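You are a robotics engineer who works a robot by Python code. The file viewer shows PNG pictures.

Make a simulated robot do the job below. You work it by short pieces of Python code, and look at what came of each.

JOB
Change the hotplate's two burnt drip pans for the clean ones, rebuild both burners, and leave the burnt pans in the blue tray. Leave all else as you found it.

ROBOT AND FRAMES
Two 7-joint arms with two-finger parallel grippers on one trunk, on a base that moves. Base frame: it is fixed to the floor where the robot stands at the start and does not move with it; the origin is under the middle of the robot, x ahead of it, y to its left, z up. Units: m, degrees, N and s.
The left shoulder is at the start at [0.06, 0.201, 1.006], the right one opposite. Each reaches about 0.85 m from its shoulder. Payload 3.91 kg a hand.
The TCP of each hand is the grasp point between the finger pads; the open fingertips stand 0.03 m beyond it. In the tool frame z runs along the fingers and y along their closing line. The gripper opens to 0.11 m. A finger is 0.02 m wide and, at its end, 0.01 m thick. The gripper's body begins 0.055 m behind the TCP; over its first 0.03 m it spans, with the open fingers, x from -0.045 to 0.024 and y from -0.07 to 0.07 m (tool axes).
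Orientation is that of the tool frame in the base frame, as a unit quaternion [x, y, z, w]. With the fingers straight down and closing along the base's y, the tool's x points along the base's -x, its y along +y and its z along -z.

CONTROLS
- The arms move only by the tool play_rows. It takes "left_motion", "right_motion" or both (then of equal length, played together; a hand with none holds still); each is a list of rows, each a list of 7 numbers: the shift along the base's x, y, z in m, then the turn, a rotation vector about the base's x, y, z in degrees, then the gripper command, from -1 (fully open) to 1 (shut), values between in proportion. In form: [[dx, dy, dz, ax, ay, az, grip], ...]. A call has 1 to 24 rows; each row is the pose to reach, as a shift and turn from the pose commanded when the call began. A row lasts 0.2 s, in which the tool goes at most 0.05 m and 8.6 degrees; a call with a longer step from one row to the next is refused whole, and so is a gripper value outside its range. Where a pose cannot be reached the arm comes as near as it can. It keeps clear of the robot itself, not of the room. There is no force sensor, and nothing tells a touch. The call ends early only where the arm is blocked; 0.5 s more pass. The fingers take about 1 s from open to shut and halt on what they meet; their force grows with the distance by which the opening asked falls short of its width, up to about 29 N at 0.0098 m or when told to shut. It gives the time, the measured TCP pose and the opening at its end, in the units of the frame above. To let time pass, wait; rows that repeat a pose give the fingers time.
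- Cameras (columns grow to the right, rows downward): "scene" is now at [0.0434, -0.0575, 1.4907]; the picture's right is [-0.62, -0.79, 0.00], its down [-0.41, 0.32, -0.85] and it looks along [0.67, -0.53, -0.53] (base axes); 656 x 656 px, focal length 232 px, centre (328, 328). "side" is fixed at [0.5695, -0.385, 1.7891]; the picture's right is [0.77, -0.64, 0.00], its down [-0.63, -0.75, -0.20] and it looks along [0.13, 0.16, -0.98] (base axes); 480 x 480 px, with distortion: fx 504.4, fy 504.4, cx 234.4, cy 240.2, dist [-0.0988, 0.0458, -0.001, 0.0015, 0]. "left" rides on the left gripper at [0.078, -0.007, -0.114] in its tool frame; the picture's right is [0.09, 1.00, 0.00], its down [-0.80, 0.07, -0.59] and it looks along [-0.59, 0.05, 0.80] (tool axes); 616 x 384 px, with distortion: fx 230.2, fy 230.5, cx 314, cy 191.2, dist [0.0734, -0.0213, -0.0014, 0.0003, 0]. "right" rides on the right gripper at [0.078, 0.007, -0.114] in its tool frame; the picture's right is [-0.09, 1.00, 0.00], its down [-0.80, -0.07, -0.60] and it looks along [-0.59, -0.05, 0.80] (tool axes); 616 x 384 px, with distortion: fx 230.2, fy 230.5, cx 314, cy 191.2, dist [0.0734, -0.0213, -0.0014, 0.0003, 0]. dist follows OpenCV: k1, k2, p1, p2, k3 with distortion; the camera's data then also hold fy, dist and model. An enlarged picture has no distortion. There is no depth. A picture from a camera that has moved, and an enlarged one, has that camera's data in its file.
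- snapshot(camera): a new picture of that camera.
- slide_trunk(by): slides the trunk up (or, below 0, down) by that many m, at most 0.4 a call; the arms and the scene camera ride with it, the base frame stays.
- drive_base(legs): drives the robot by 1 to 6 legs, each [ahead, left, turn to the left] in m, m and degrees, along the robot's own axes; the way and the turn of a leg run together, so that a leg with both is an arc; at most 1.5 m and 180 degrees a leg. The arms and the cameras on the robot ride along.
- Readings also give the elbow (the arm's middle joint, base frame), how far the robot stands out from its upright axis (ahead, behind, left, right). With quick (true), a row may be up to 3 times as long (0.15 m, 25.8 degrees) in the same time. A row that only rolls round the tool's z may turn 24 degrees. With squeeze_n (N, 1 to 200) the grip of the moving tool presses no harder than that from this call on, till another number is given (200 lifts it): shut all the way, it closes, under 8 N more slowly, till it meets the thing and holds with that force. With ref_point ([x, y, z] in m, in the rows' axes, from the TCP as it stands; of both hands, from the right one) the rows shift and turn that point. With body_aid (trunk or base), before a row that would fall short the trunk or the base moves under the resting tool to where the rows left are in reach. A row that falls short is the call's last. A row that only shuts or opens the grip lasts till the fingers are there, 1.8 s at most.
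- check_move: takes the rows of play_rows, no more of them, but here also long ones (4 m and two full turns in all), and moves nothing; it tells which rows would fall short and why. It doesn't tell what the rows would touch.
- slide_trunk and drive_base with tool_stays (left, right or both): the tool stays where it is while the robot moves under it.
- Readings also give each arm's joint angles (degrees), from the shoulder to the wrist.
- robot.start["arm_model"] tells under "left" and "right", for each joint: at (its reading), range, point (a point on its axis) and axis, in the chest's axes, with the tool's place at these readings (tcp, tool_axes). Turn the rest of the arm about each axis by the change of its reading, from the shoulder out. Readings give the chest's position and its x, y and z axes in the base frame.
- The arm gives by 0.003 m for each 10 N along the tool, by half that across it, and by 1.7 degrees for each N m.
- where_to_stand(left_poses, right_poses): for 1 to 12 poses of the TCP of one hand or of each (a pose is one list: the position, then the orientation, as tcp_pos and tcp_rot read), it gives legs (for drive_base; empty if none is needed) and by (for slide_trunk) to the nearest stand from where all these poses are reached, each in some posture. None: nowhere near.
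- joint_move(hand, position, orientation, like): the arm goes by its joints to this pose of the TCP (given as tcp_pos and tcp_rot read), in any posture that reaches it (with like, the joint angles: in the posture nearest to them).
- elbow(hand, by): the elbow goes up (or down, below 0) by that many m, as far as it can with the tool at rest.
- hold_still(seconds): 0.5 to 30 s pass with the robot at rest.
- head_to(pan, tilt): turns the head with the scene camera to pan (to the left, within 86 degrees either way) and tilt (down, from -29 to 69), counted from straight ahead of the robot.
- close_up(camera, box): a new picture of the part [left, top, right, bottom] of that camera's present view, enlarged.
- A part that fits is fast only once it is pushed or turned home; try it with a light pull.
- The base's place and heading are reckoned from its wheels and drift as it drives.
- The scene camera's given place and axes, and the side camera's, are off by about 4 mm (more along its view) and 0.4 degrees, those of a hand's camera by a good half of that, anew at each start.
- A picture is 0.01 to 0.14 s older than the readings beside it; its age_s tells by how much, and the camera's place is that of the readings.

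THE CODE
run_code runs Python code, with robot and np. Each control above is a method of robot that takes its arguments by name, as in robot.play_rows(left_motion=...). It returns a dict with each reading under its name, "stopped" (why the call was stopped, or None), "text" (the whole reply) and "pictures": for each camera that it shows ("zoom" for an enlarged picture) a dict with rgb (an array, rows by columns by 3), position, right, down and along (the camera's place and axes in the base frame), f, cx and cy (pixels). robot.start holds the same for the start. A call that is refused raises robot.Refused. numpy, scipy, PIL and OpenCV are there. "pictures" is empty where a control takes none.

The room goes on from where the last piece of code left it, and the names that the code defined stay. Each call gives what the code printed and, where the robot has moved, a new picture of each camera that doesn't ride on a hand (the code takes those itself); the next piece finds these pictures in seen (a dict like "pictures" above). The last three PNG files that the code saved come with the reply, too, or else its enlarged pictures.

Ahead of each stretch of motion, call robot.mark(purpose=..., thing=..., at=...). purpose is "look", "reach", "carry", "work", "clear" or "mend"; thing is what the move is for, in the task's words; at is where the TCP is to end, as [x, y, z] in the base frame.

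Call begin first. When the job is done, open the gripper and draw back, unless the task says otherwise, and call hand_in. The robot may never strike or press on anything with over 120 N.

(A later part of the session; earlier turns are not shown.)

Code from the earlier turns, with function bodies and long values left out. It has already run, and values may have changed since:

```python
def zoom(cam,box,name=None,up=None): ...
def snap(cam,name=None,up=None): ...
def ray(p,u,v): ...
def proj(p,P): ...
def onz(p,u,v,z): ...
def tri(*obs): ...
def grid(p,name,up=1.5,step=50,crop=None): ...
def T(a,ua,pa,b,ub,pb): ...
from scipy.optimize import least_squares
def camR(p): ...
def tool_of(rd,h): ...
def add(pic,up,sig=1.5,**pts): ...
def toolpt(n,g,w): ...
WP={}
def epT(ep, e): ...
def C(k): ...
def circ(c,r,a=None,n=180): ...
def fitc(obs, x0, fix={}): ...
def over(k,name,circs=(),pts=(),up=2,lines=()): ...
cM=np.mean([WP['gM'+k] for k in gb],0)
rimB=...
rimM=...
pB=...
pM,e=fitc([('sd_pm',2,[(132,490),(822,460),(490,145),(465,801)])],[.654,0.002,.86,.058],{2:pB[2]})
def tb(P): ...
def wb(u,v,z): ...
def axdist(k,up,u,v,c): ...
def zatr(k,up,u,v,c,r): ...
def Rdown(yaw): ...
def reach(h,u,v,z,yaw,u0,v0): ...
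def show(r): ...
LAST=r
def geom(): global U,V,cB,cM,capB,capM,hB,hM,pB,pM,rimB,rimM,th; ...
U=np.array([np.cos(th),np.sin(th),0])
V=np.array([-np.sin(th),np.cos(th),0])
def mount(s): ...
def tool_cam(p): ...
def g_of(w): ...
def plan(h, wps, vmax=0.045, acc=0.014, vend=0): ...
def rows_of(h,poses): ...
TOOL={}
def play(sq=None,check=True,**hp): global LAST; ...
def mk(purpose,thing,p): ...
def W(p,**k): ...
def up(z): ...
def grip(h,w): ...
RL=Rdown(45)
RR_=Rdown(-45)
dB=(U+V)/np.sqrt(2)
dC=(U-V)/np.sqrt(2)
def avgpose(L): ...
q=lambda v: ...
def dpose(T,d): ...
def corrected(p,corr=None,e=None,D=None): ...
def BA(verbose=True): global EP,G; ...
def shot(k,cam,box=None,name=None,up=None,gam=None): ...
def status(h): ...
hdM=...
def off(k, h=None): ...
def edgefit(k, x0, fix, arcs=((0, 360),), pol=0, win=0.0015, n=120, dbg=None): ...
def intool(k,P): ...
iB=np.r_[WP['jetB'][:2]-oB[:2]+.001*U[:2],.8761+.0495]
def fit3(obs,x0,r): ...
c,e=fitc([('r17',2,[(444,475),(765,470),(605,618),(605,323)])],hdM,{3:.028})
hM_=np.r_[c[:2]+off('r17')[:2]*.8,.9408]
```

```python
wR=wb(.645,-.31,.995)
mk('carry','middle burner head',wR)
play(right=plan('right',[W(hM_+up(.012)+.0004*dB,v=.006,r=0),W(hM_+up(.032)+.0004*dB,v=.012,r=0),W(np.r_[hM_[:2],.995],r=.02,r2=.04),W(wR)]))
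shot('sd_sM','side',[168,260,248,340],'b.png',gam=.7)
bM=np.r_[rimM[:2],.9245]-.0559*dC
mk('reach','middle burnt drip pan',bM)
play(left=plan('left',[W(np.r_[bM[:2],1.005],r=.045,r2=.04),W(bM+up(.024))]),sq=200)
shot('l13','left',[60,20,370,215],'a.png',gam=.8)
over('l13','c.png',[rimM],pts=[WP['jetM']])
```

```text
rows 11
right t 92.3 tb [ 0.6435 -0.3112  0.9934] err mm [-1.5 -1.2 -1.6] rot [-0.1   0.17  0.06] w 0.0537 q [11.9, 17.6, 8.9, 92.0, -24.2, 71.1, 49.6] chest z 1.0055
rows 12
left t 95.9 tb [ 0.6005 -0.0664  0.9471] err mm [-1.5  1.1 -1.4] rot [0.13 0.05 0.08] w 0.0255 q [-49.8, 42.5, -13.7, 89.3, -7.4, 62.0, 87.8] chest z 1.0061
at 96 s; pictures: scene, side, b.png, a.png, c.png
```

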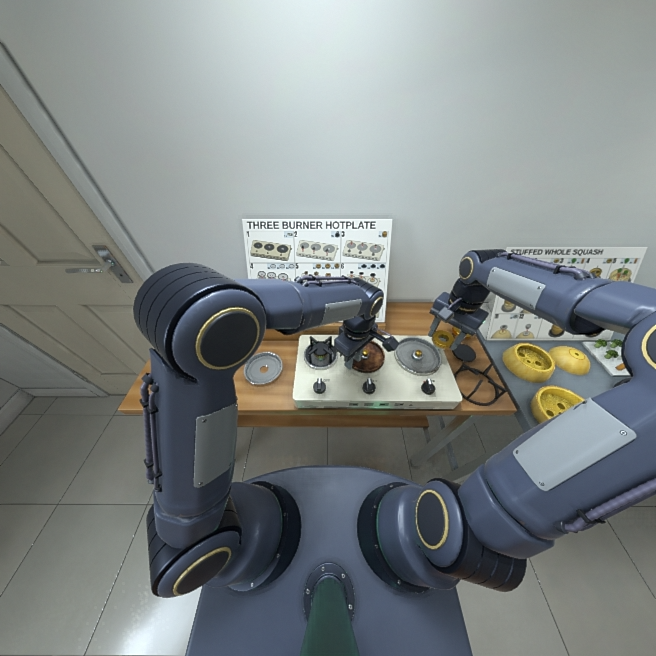

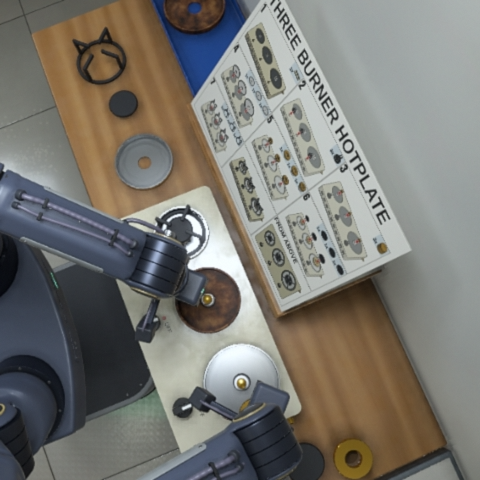

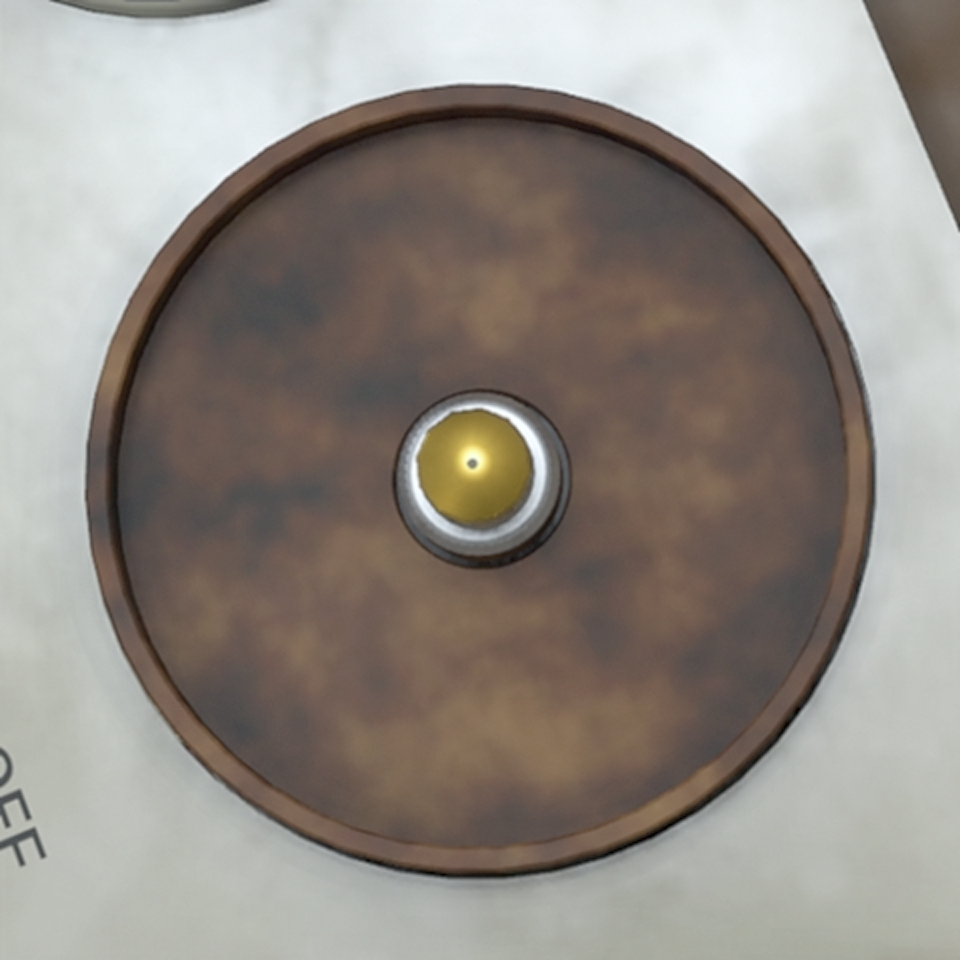

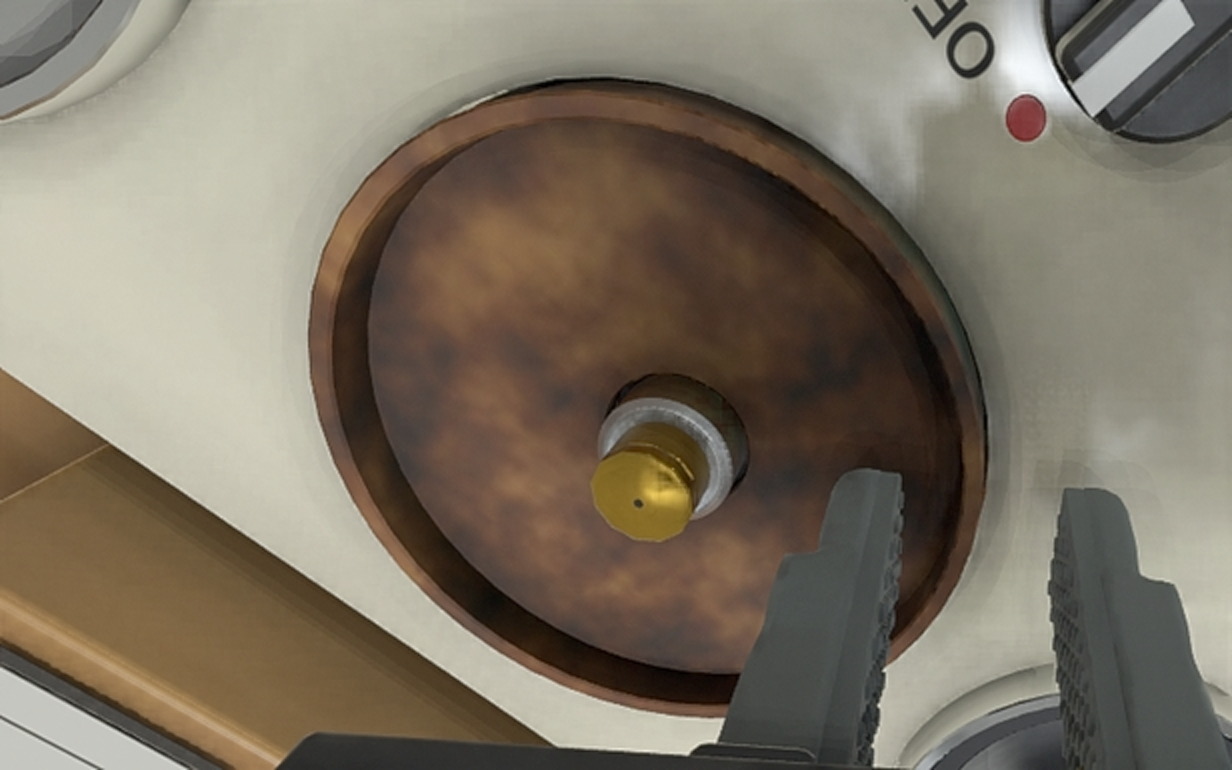

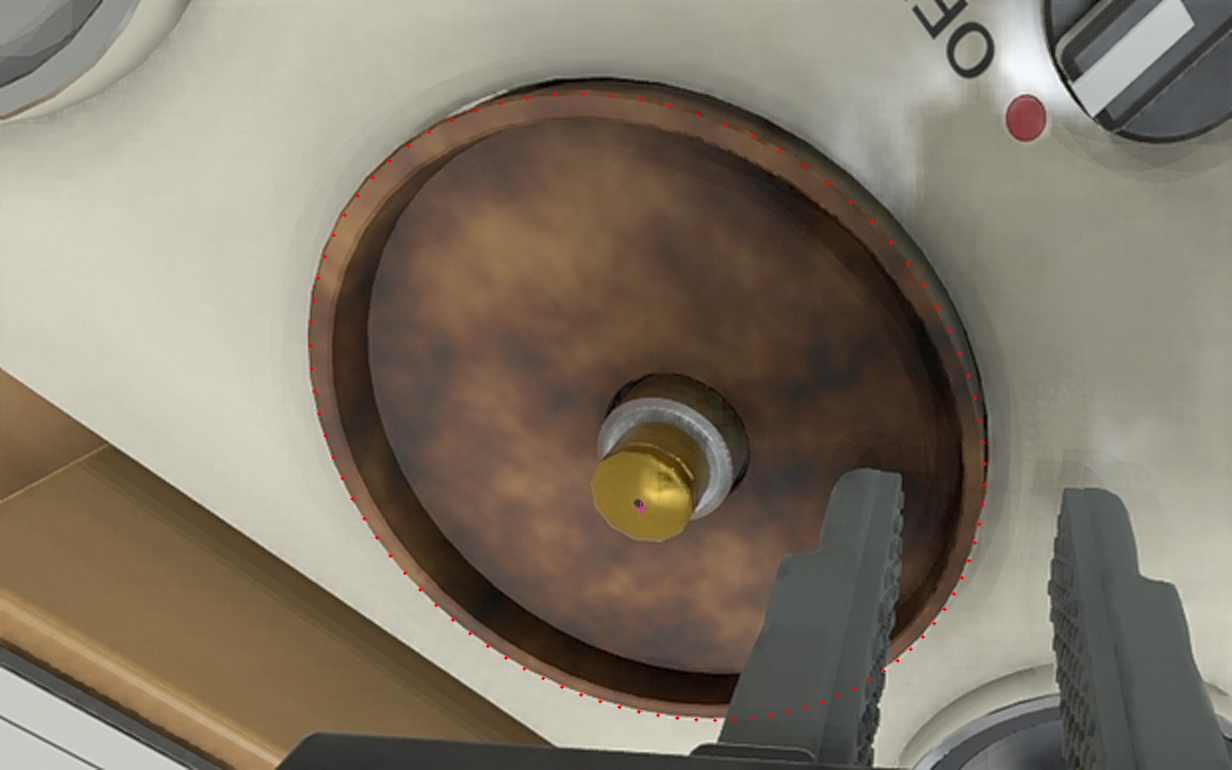

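```python
add('l13',2,dotM=(1026,118),jetM=(638.5,503),kMf=(1082,101))
c,e=fitc([('l13',2,[(308,340),(590,90),(985,460),(705,716),(440,605),(365,180)])],rimM,{3:.0579}); print(c,e,tb(c),tb(off('l13')))
bM=np.r_[c[:2]+.6*off('l13')[:2],.9262]-.0559*dC
mk('reach','middle burnt drip pan',bM)
play(left=plan('left',[W(bM,v=.01)])+[(bM,RL,1.)])
shot('bM_held0','left',[60,20,370,215],'a.png',gam=.8); bM_true=TOOL['left'][0].copy()
```

```text
[ 0.5787 -0.2957  0.9032  0.0579] [ 0.26 -0.18  0.15 -0.11 -0.02 -0.05] [ 0.6409 -0.1077  0.9032] [ 0.001  -0.0007  0.001 ]
rows 4
left t 97.5 tb [ 0.6005 -0.0675  0.9269] err mm [-1.5  1.1  0.7] rot [-0.01 -0.16  0.08] w 0.0028 q [-49.3, 44.2, -13.7, 90.8, -7.2, 58.4, 87.9] chest z 1.0061
at 98 s; pictures: scene, side, a.png
```

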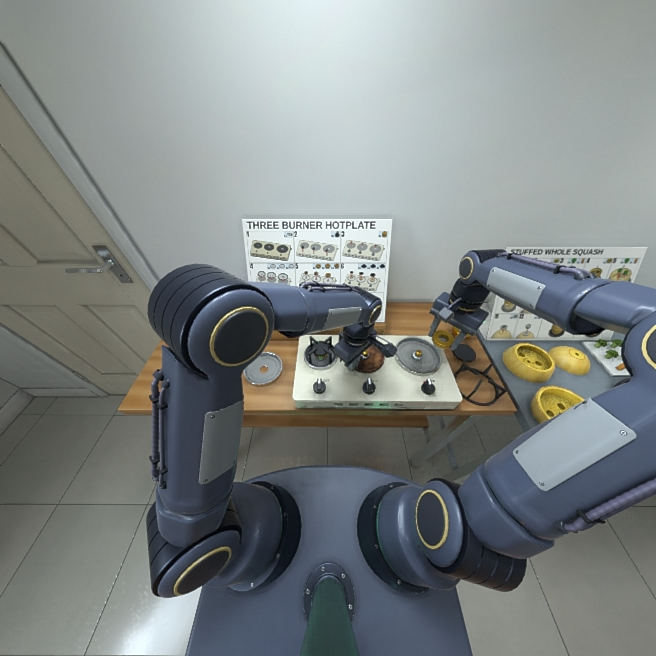

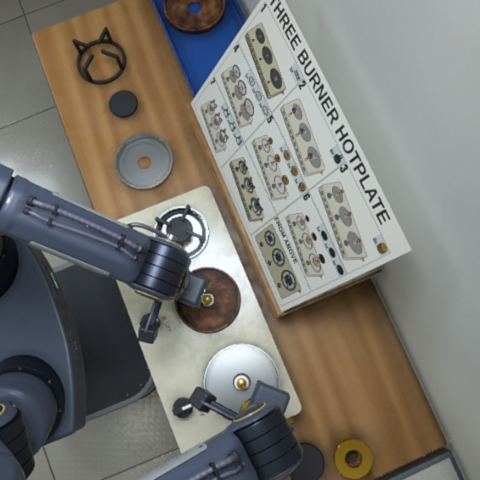

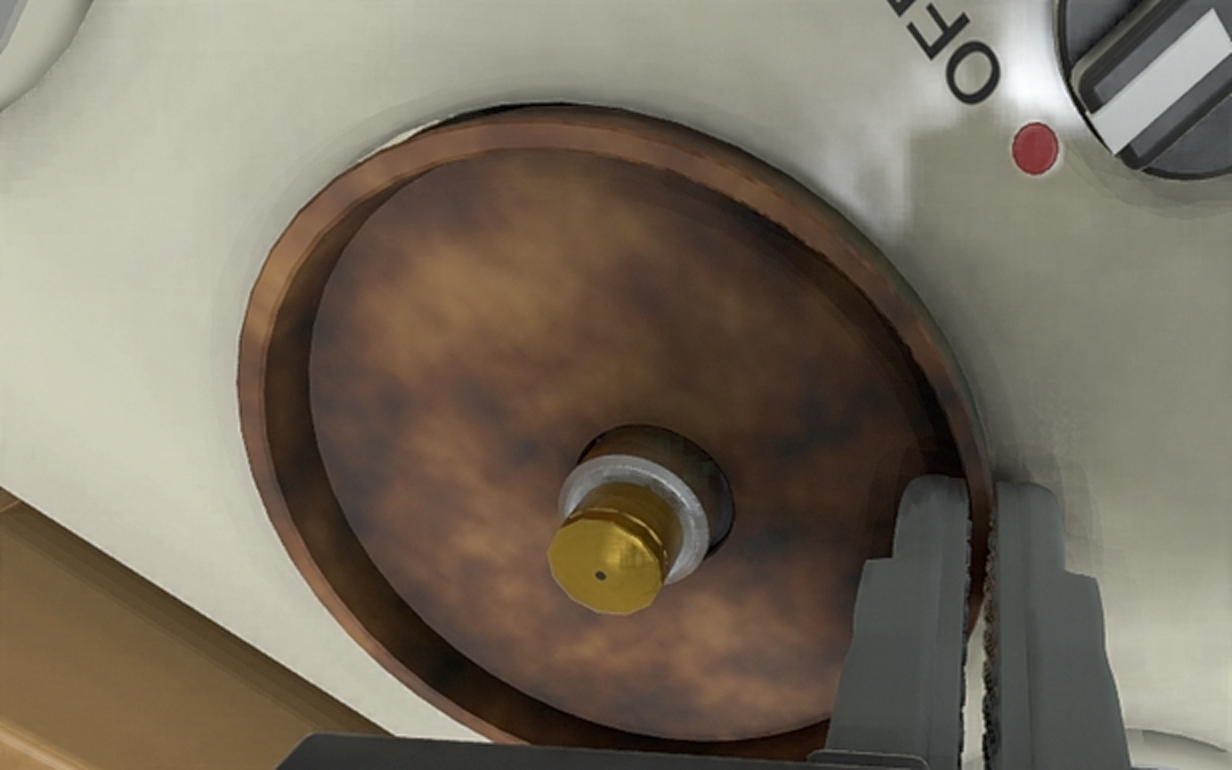

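```python
tM=wb(.850,.347,.8797)-.0559*dC
mk('carry','middle burnt drip pan',tM)
play(left=plan('left',[W(bM+up(.016),v=.008,r=0),W(bM+up(.034),v=.018,r=0),W(np.r_[bM[:2],1.015],r=.025,r2=.04),W(wb(.62,.40,.995),r=.1,r2=.1),W(tM+up(.075),r=.04,r2=.035),W(tM+up(.018),r=0),W(tM,v=.008)]))
shot('l14','left',[60,20,370,215],'a.png',gam=.8)
shot('sd_eM','side',[168,260,248,340],'b.png',gam=.7)
shot('t','scene',[160,280,270,350],'c.png',gam=.8)
```

```text
rows 24
left t 102.7 tb [0.8106 0.3882 0.8801] err mm [0.1 1.6 0.4] rot [-0.09 -0.07  0.03] w 0.0028 q [4.9, 55.4, -26.0, 47.5, 2.5, 72.9, 25.4] chest z 1.0061
at 103 s; pictures: scene, side, a.png, b.png, c.png
```

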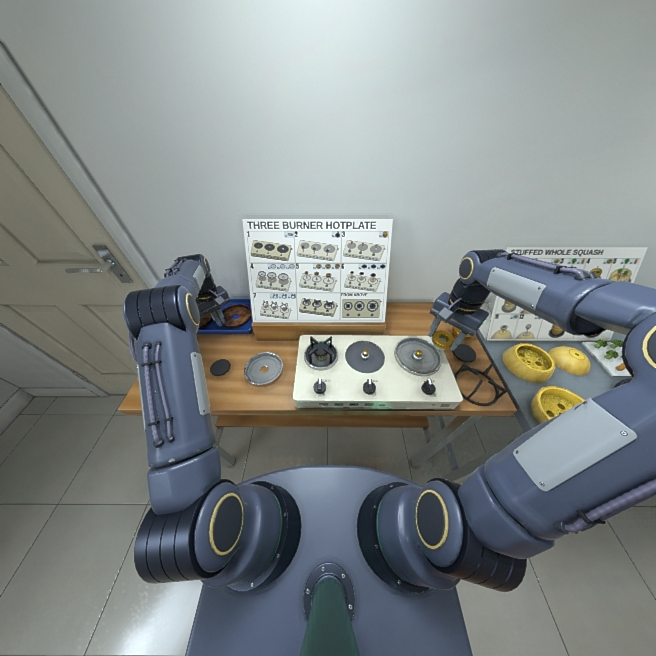

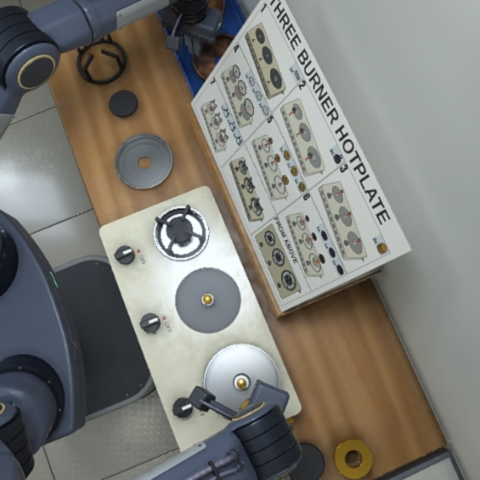

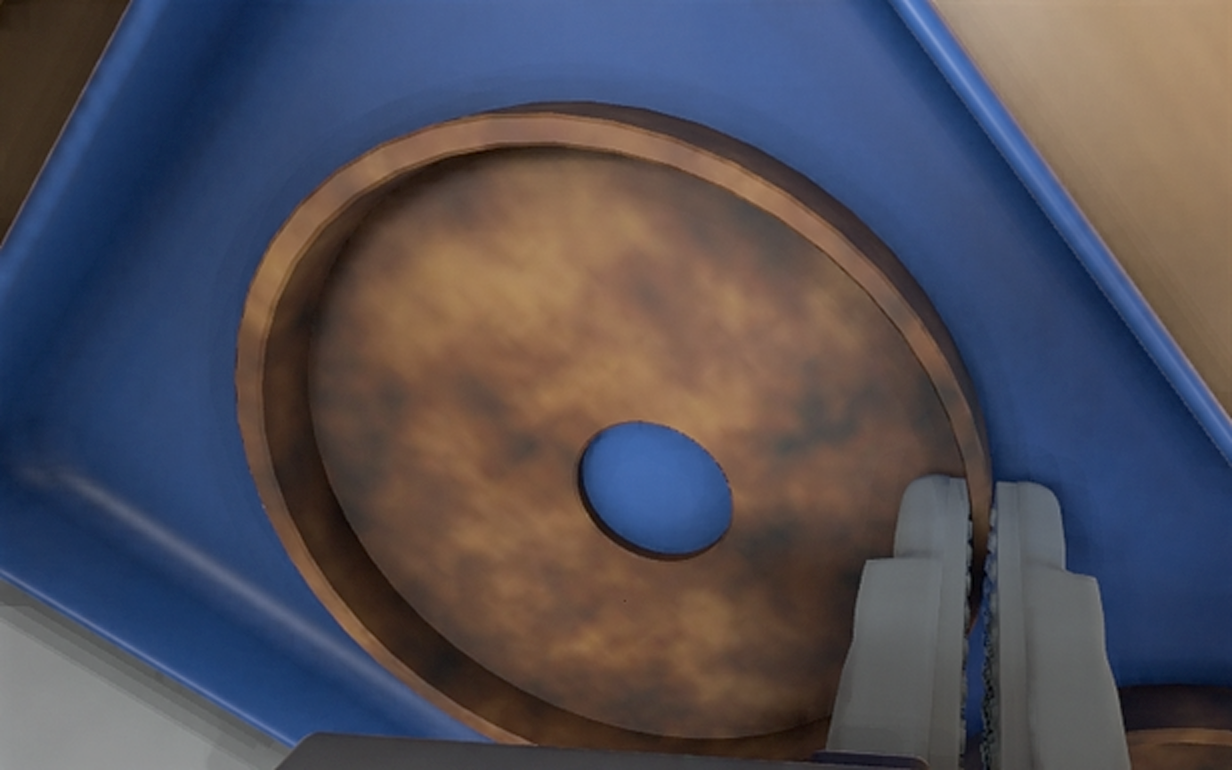

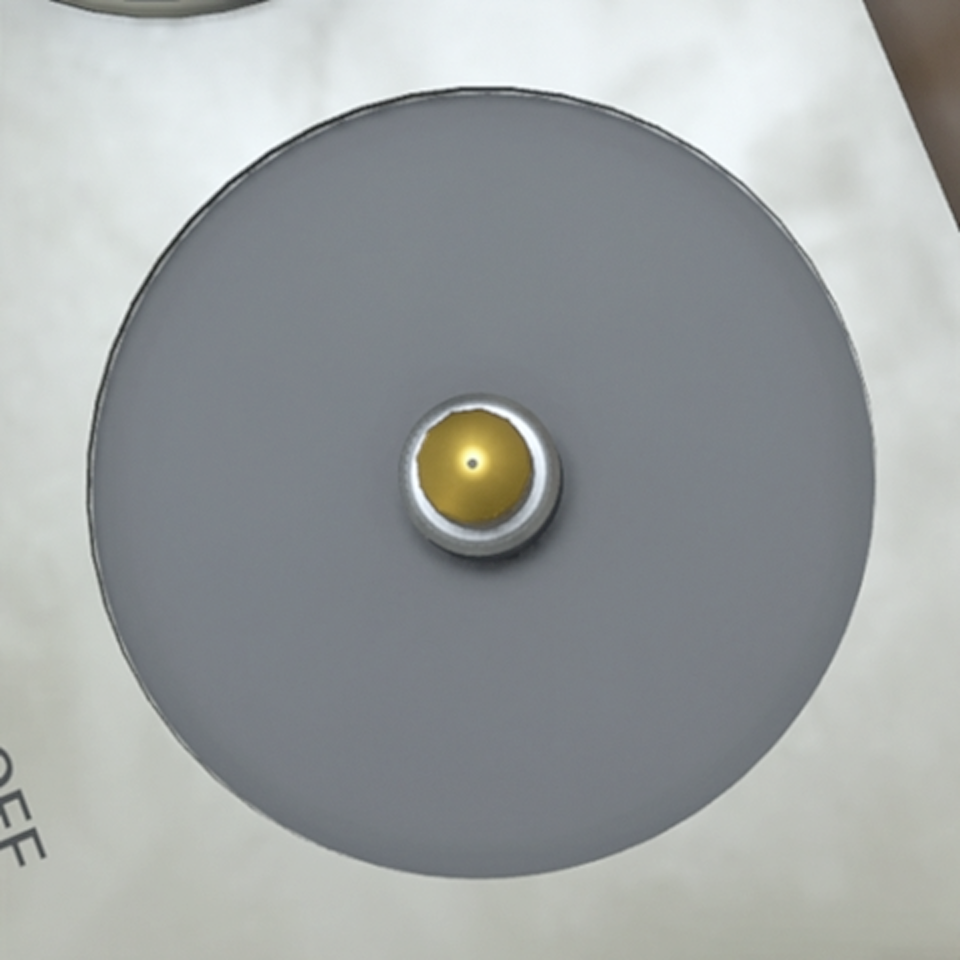

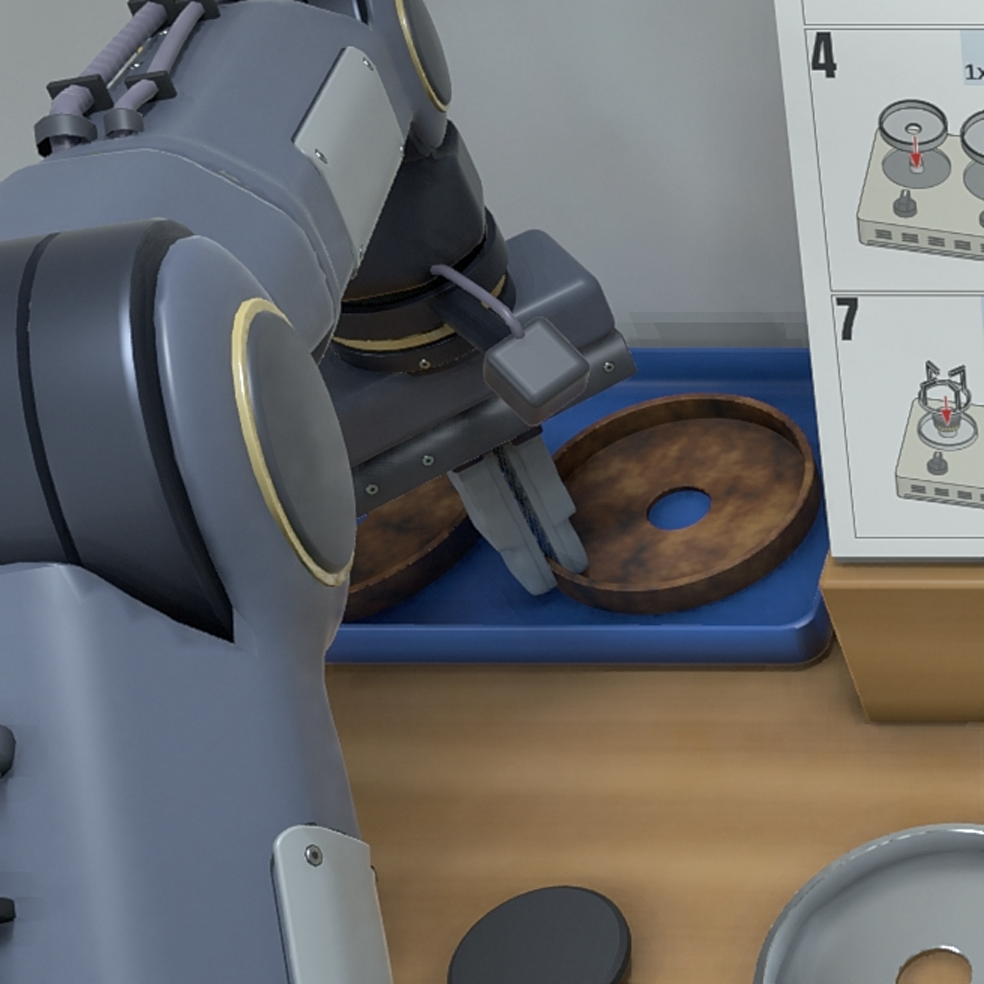

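```python
nM=np.r_[pM[:2],.8765]-.0559*dC
mk('clear','middle burnt drip pan',tM+up(.06))
play(left=[(tM,RL,g_of(.024))],check=False)
mk('reach','clean middle drip pan',nM)
play(left=plan('left',[W(tM+up(.016),v=.015,r=0),W(tM+up(.065),r=.04,r2=.05),W(wb(.665,.325,.94),r=.05),W(nM+up(.055),r=.04,r2=.028,g=g_of(.026)),W(nM+up(.024))]))
shot('l15','left',[60,20,370,215],'a.png',gam=.8)
over('l15','c.png',[pM],pts=[WP['pmh']])
```

```text
rows 1
left t 104.2 tb [0.8109 0.387  0.8788] err mm [ 0.4  0.5 -0.9] rot [-0.08 -0.12  0.08] w 0.0241 q [4.8, 55.5, -26.0, 47.7, 2.4, 72.8, 25.5] chest z 1.006
rows 11
left t 107.5 tb [0.5843 0.2396 0.9   ] err mm [-1.4 -0.3 -0.5] rot [-0.24 -0.19  0.06] w 0.0258 q [-25.5, 20.5, -31.3, 115.2, -12.9, 46.1, 49.9] chest z 1.0057
at 107 s; pictures: scene, side, a.png, c.png
```

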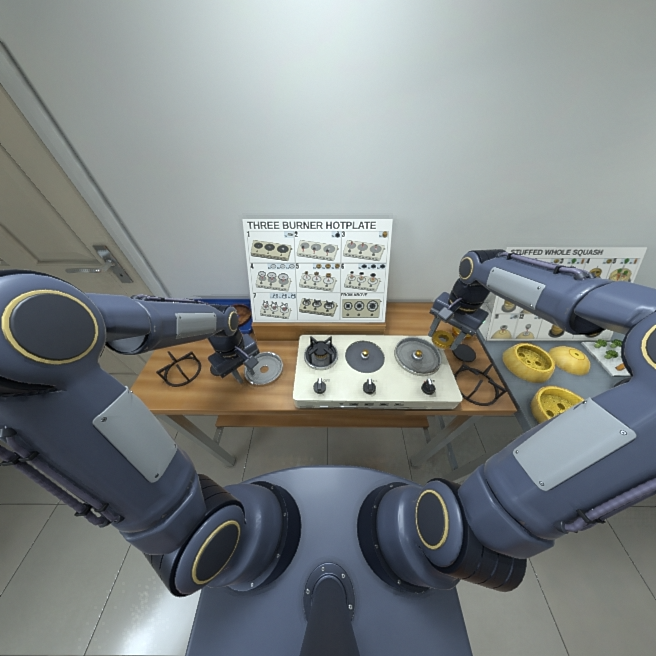

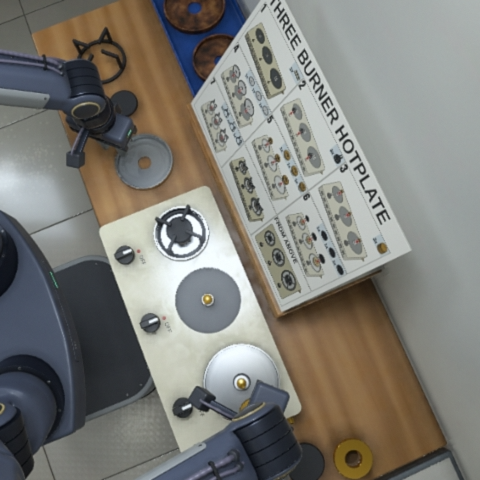

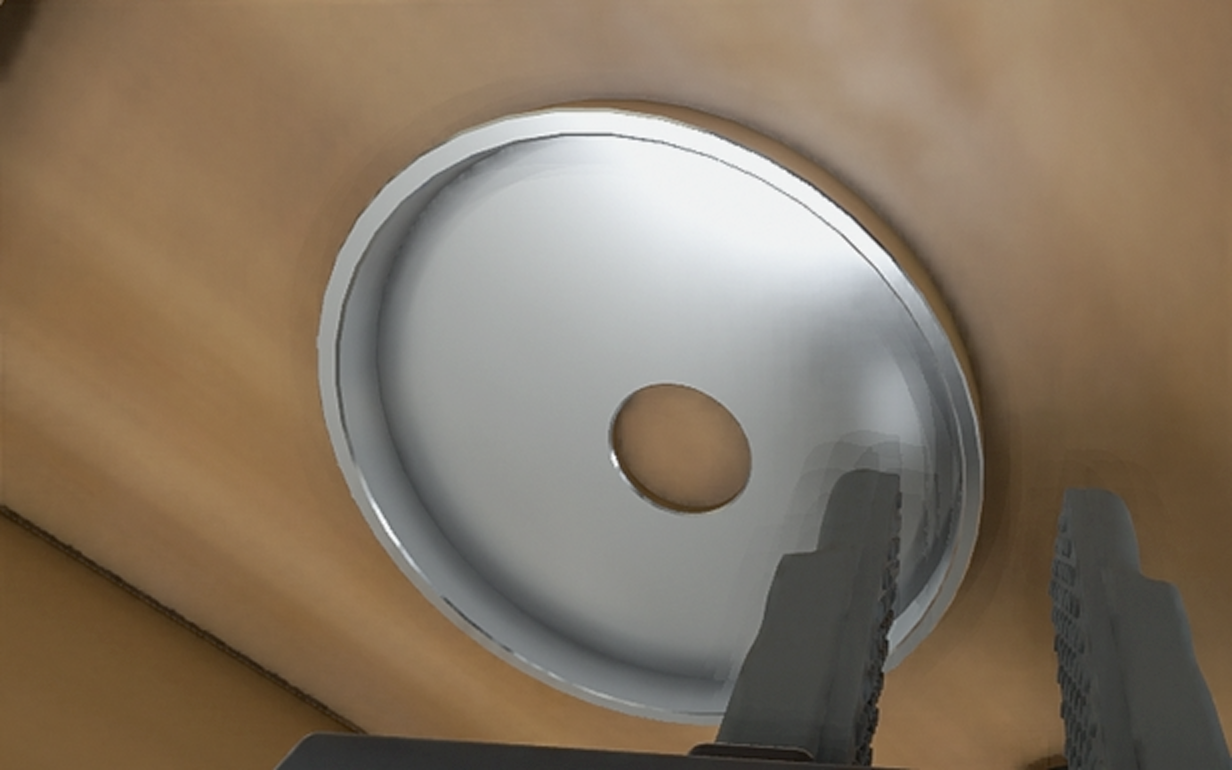

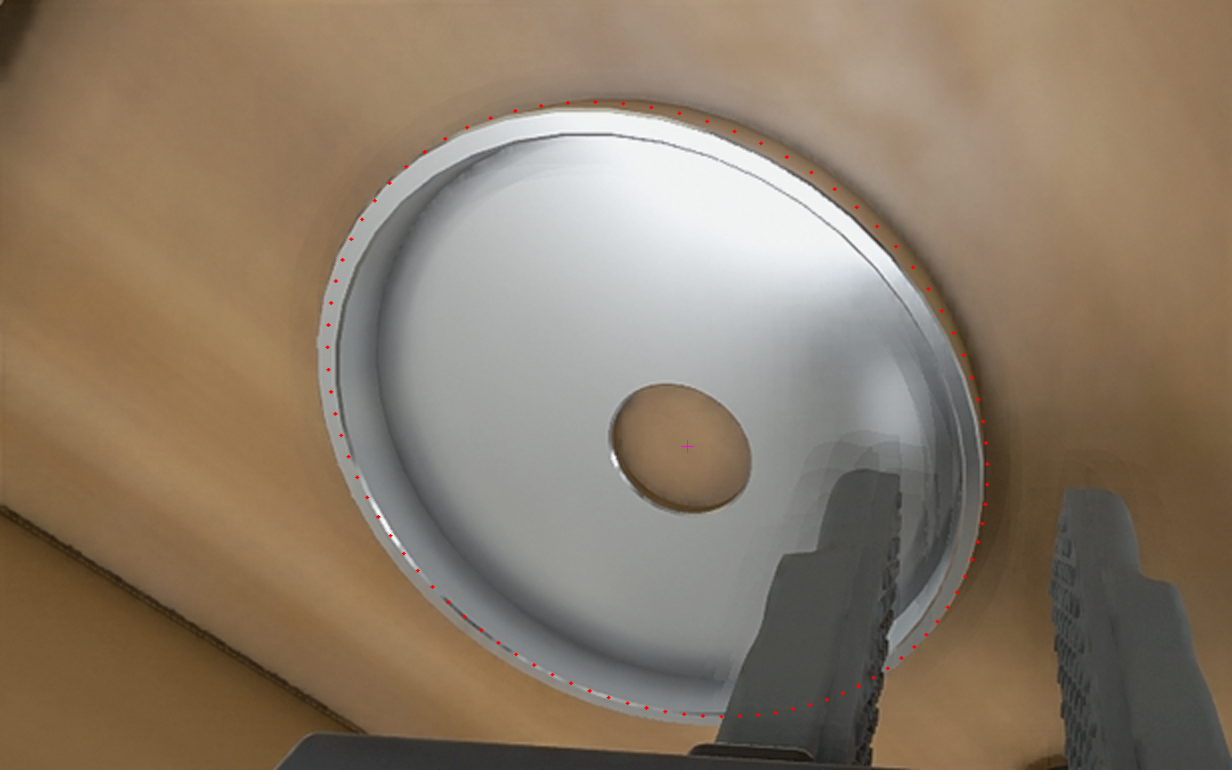

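```python
c,e=fitc([('l15',2,[(317,350),(590,108),(981,470),(705,724),(440,612),(378,192),(850,216)])],pM,{3:.0579}); print(c,e,tb(c),tb(off('l15')))
add('l15',2,pmh=(680,449))
nM=np.r_[c[:2]+off('l15')[:2],.8768]-.0559*dC
mk('reach','clean middle drip pan',nM)
play(left=plan('left',[W(nM,v=.01)])+[(nM,RL,1.)])
shot('nM_held0','left',[60,20,370,215],'a.png',gam=.8); nM_true=TOOL['left'][0].copy()
```

```text
[0.6581 0.0022 0.8556 0.0579] [-0.1   0.17 -0.02 -0.09  0.23 -0.16  0.01] [0.6269 0.2003 0.8556] [0.0009 0.0002 0.0003]
rows 4
left t 109.1 tb [0.5886 0.2392 0.8764] err mm [ 0.3 -0.8 -0.4] rot [-0.24 -0.13  0.14] w 0.0029 q [-23.1, 24.4, -30.5, 115.4, -11.5, 41.8, 48.6] chest z 1.0057
at 109 s; pictures: scene, side, a.png
```

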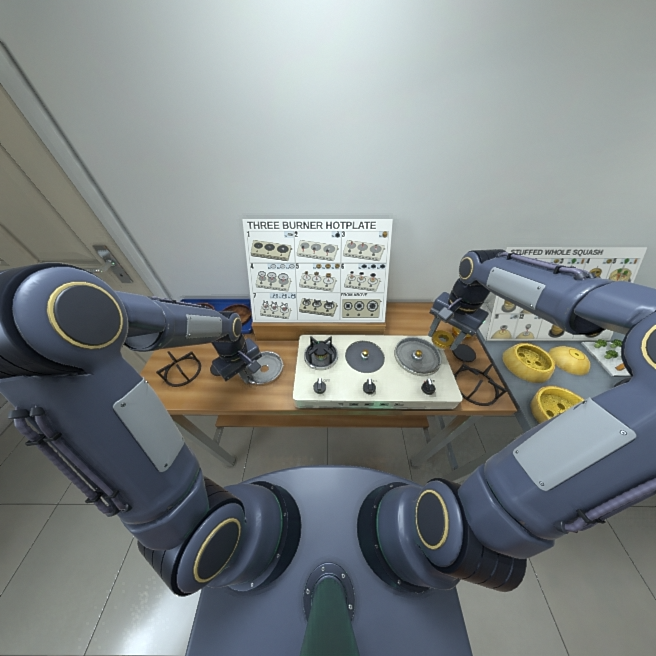

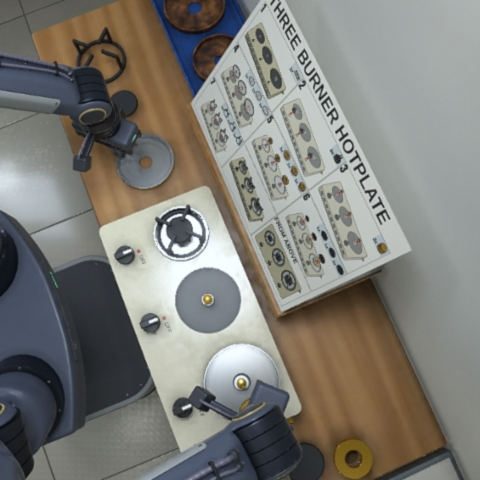

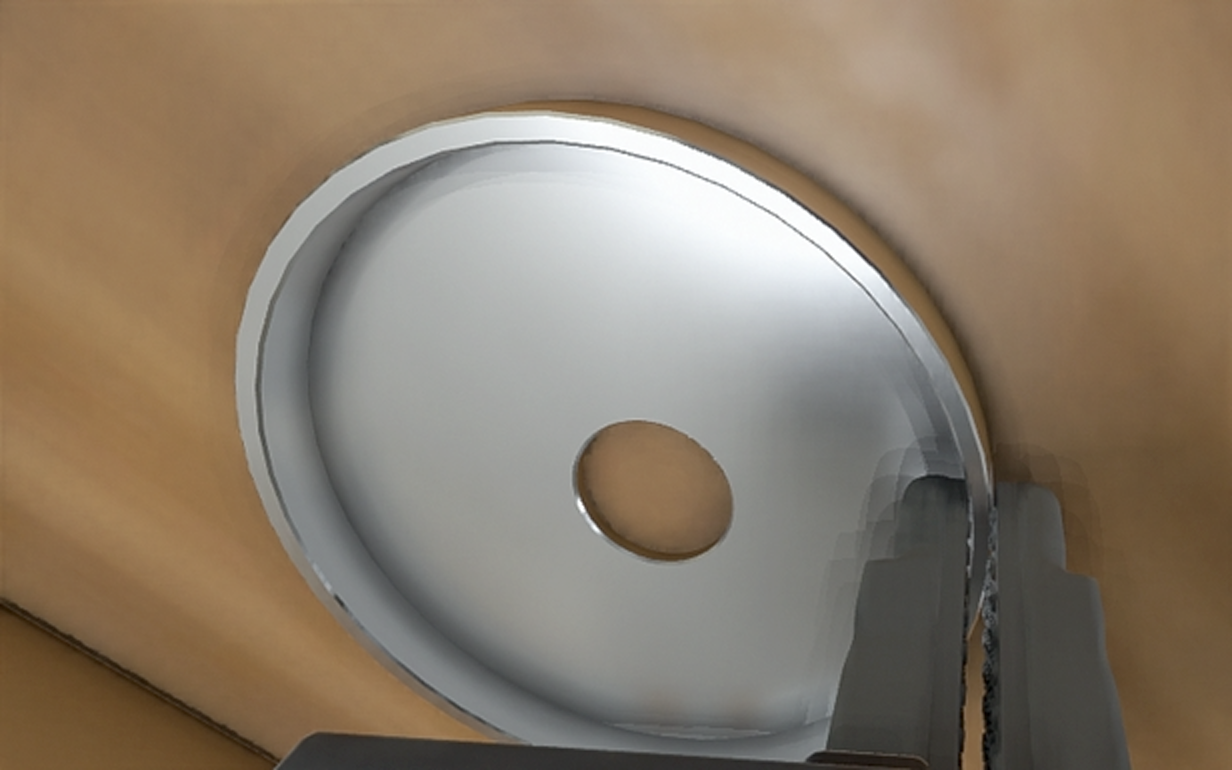

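```python
c,e=fitc([('nM_held0',2,[(235,380),(530,111),(993,490),(300,202),(380,665),(490,737),(800,207)])],pM,{3:.0579}); print(c,e,intool('nM_held0',c))
recM,e=fitc([('sd_eM',2,[(87,483),(876,480),(480,86),(484,879)])],[*cM[:2],.894,.059],{2:.8945}); print(recM,e,tb(recM),tb(WP['jetM']))
oM=RL@intool('nM_held0',c)
iM=np.r_[(recM[:2]+WP['jetM'][:2])/2-oM[:2]+.0007*U[:2]-.0005*V[:2],.9255]; print(tb(iM),tb(bM))
mk('carry','clean middle drip pan',iM)
play(left=plan('left',[W(nM+up(.015),v=.012,r=0),W(np.r_[nM[:2],1.012],r=.07,r2=.06),W(np.r_[iM[:2],1.012],r=.04,r2=.025),W(iM+up(.045),r=0),W(iM+up(.021),v=.009)]))
shot('l16','left',[60,20,370,215],'a.png',gam=.8)
shot('l16b','left',[170,105,280,190],'b.png',gam=.8)
shot('sd_m1','side',[168,260,248,340],'c.png',gam=.8)
```

```text
[0.6588 0.0018 0.8548 0.0579] [ 0.03  0.07  0.28  0.03  0.21 -0.38 -0.7 ] [ 0.0003 -0.0555  0.0219]
[ 0.5796 -0.2949  0.8945  0.0588] [-0.05 -0.05  0.05  0.05] [ 0.6415 -0.1067  0.8945] [ 0.6414 -0.1067  0.9178]
[ 0.6031 -0.0678  0.9255] [ 0.6019 -0.0685  0.9262]
rows 16
left t 113.2 tb [ 0.6037 -0.0688  0.9465] err mm [ 0.6 -1.  -0. ] rot [-0.14 -0.02  0.07] w 0.0 q [-52.4, 43.4, -17.8, 88.6, -3.9, 61.8, 85.2] chest z 1.0056
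at 113 s; pictures: scene, side, a.png, b.png, c.png
```

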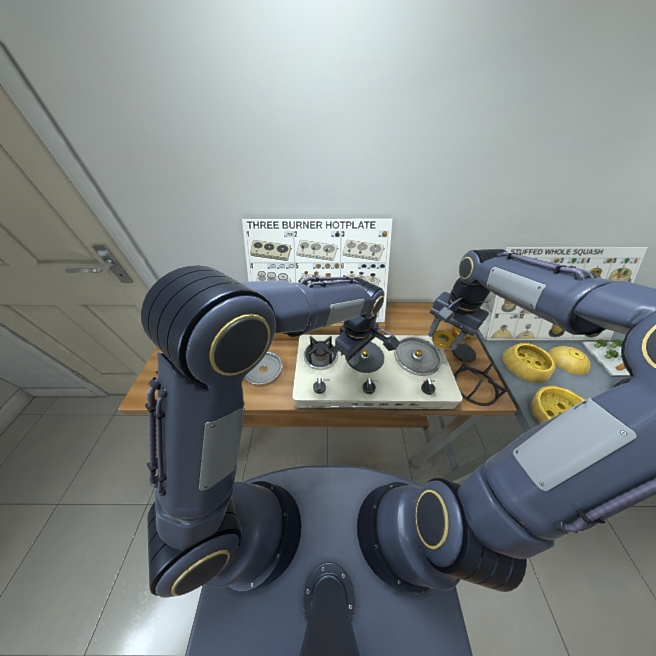

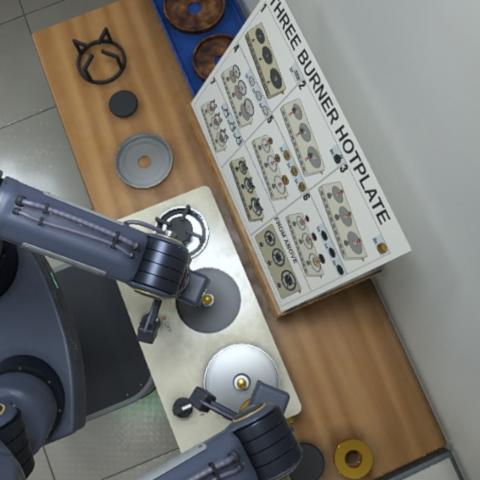

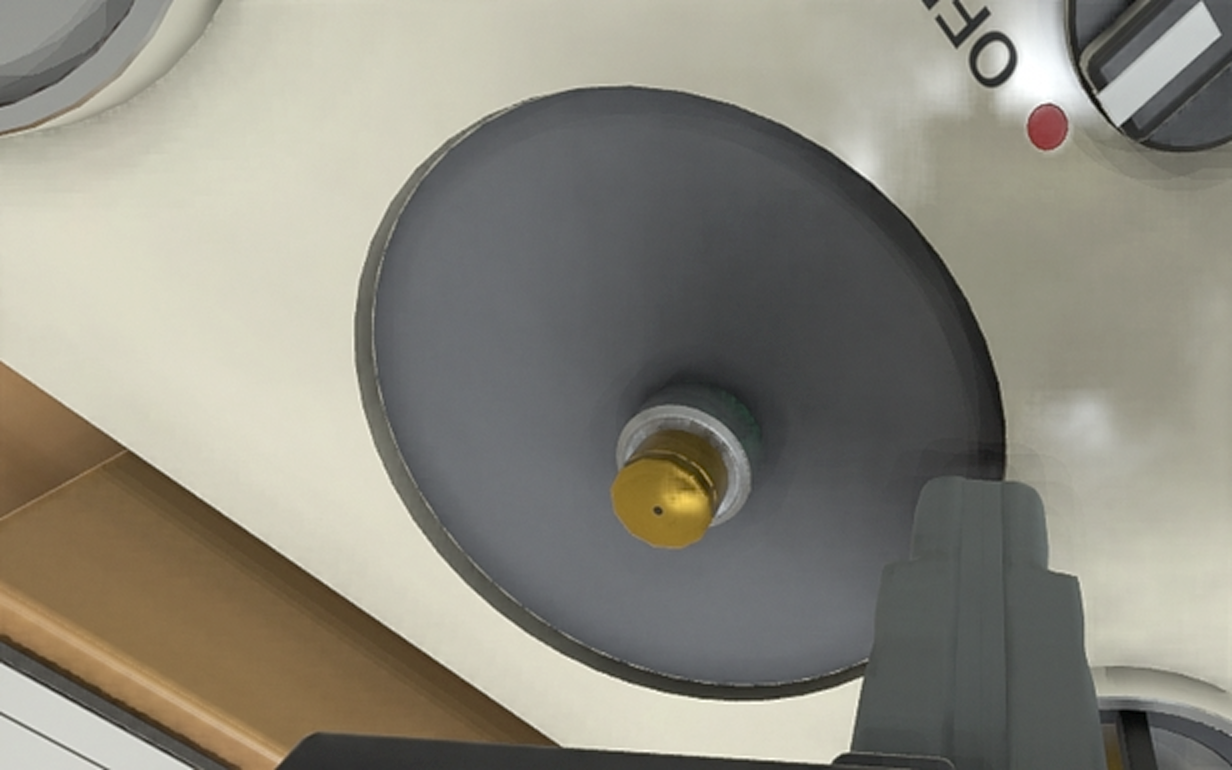

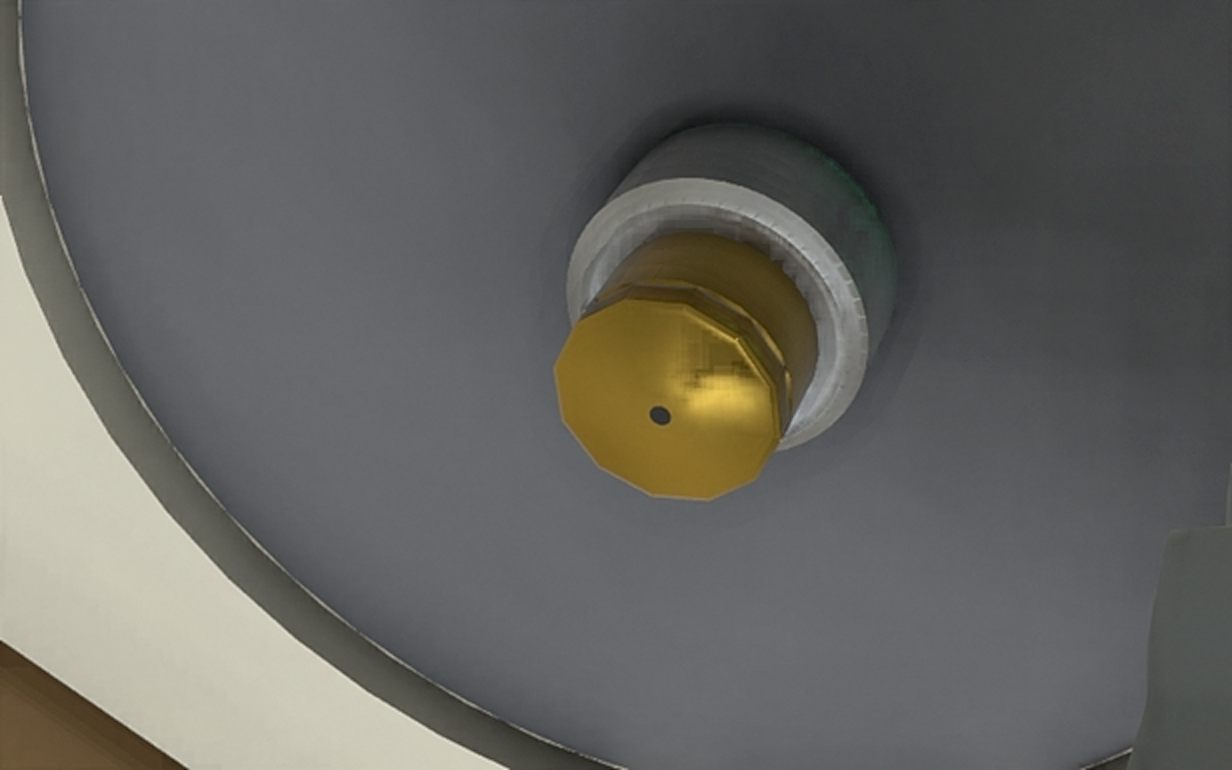

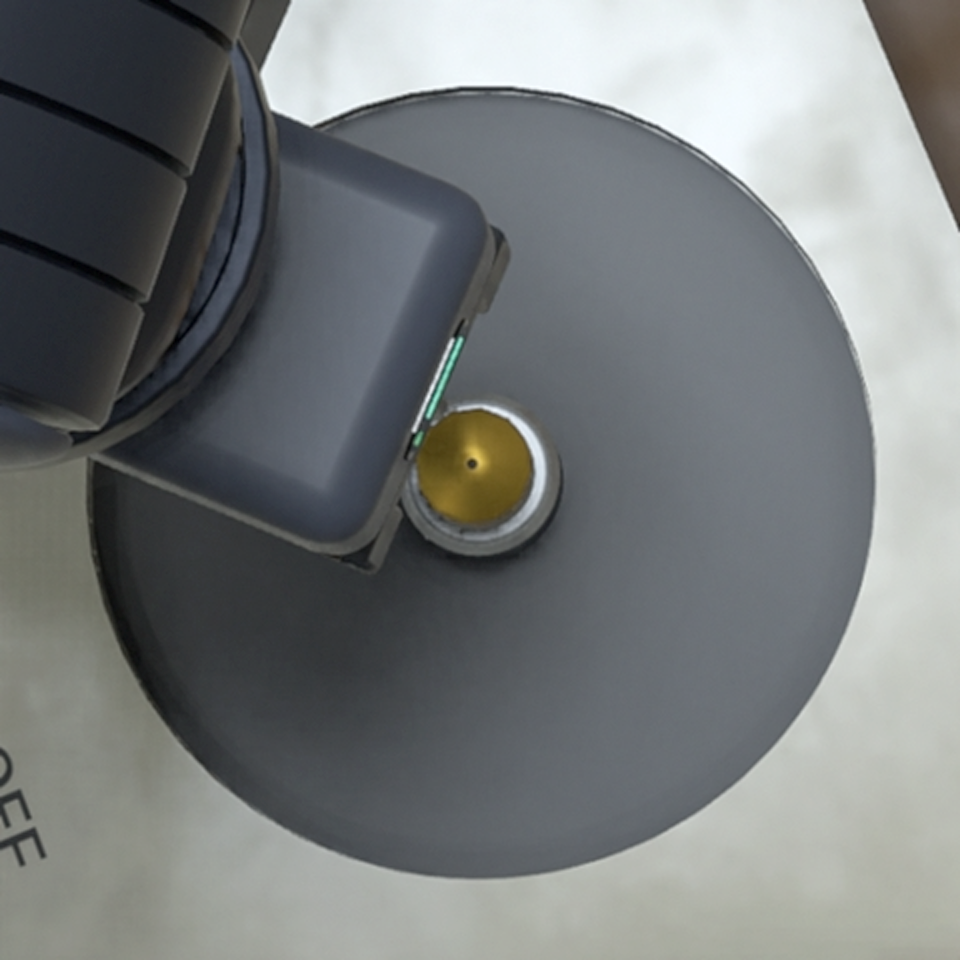

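```python
shot('sd_pm2','side',[104,122,184,202],'a.png',gam=.8)
shot('sc_pm2','scene',[235,340,295,400],'b.png',gam=.8)
shot('t','right',[200,60,430,215],'c.png',gam=.8); print(LAST['right_grip_width'])
```

```text
0.0537
at 113 s; pictures: a.png, b.png, c.png
```

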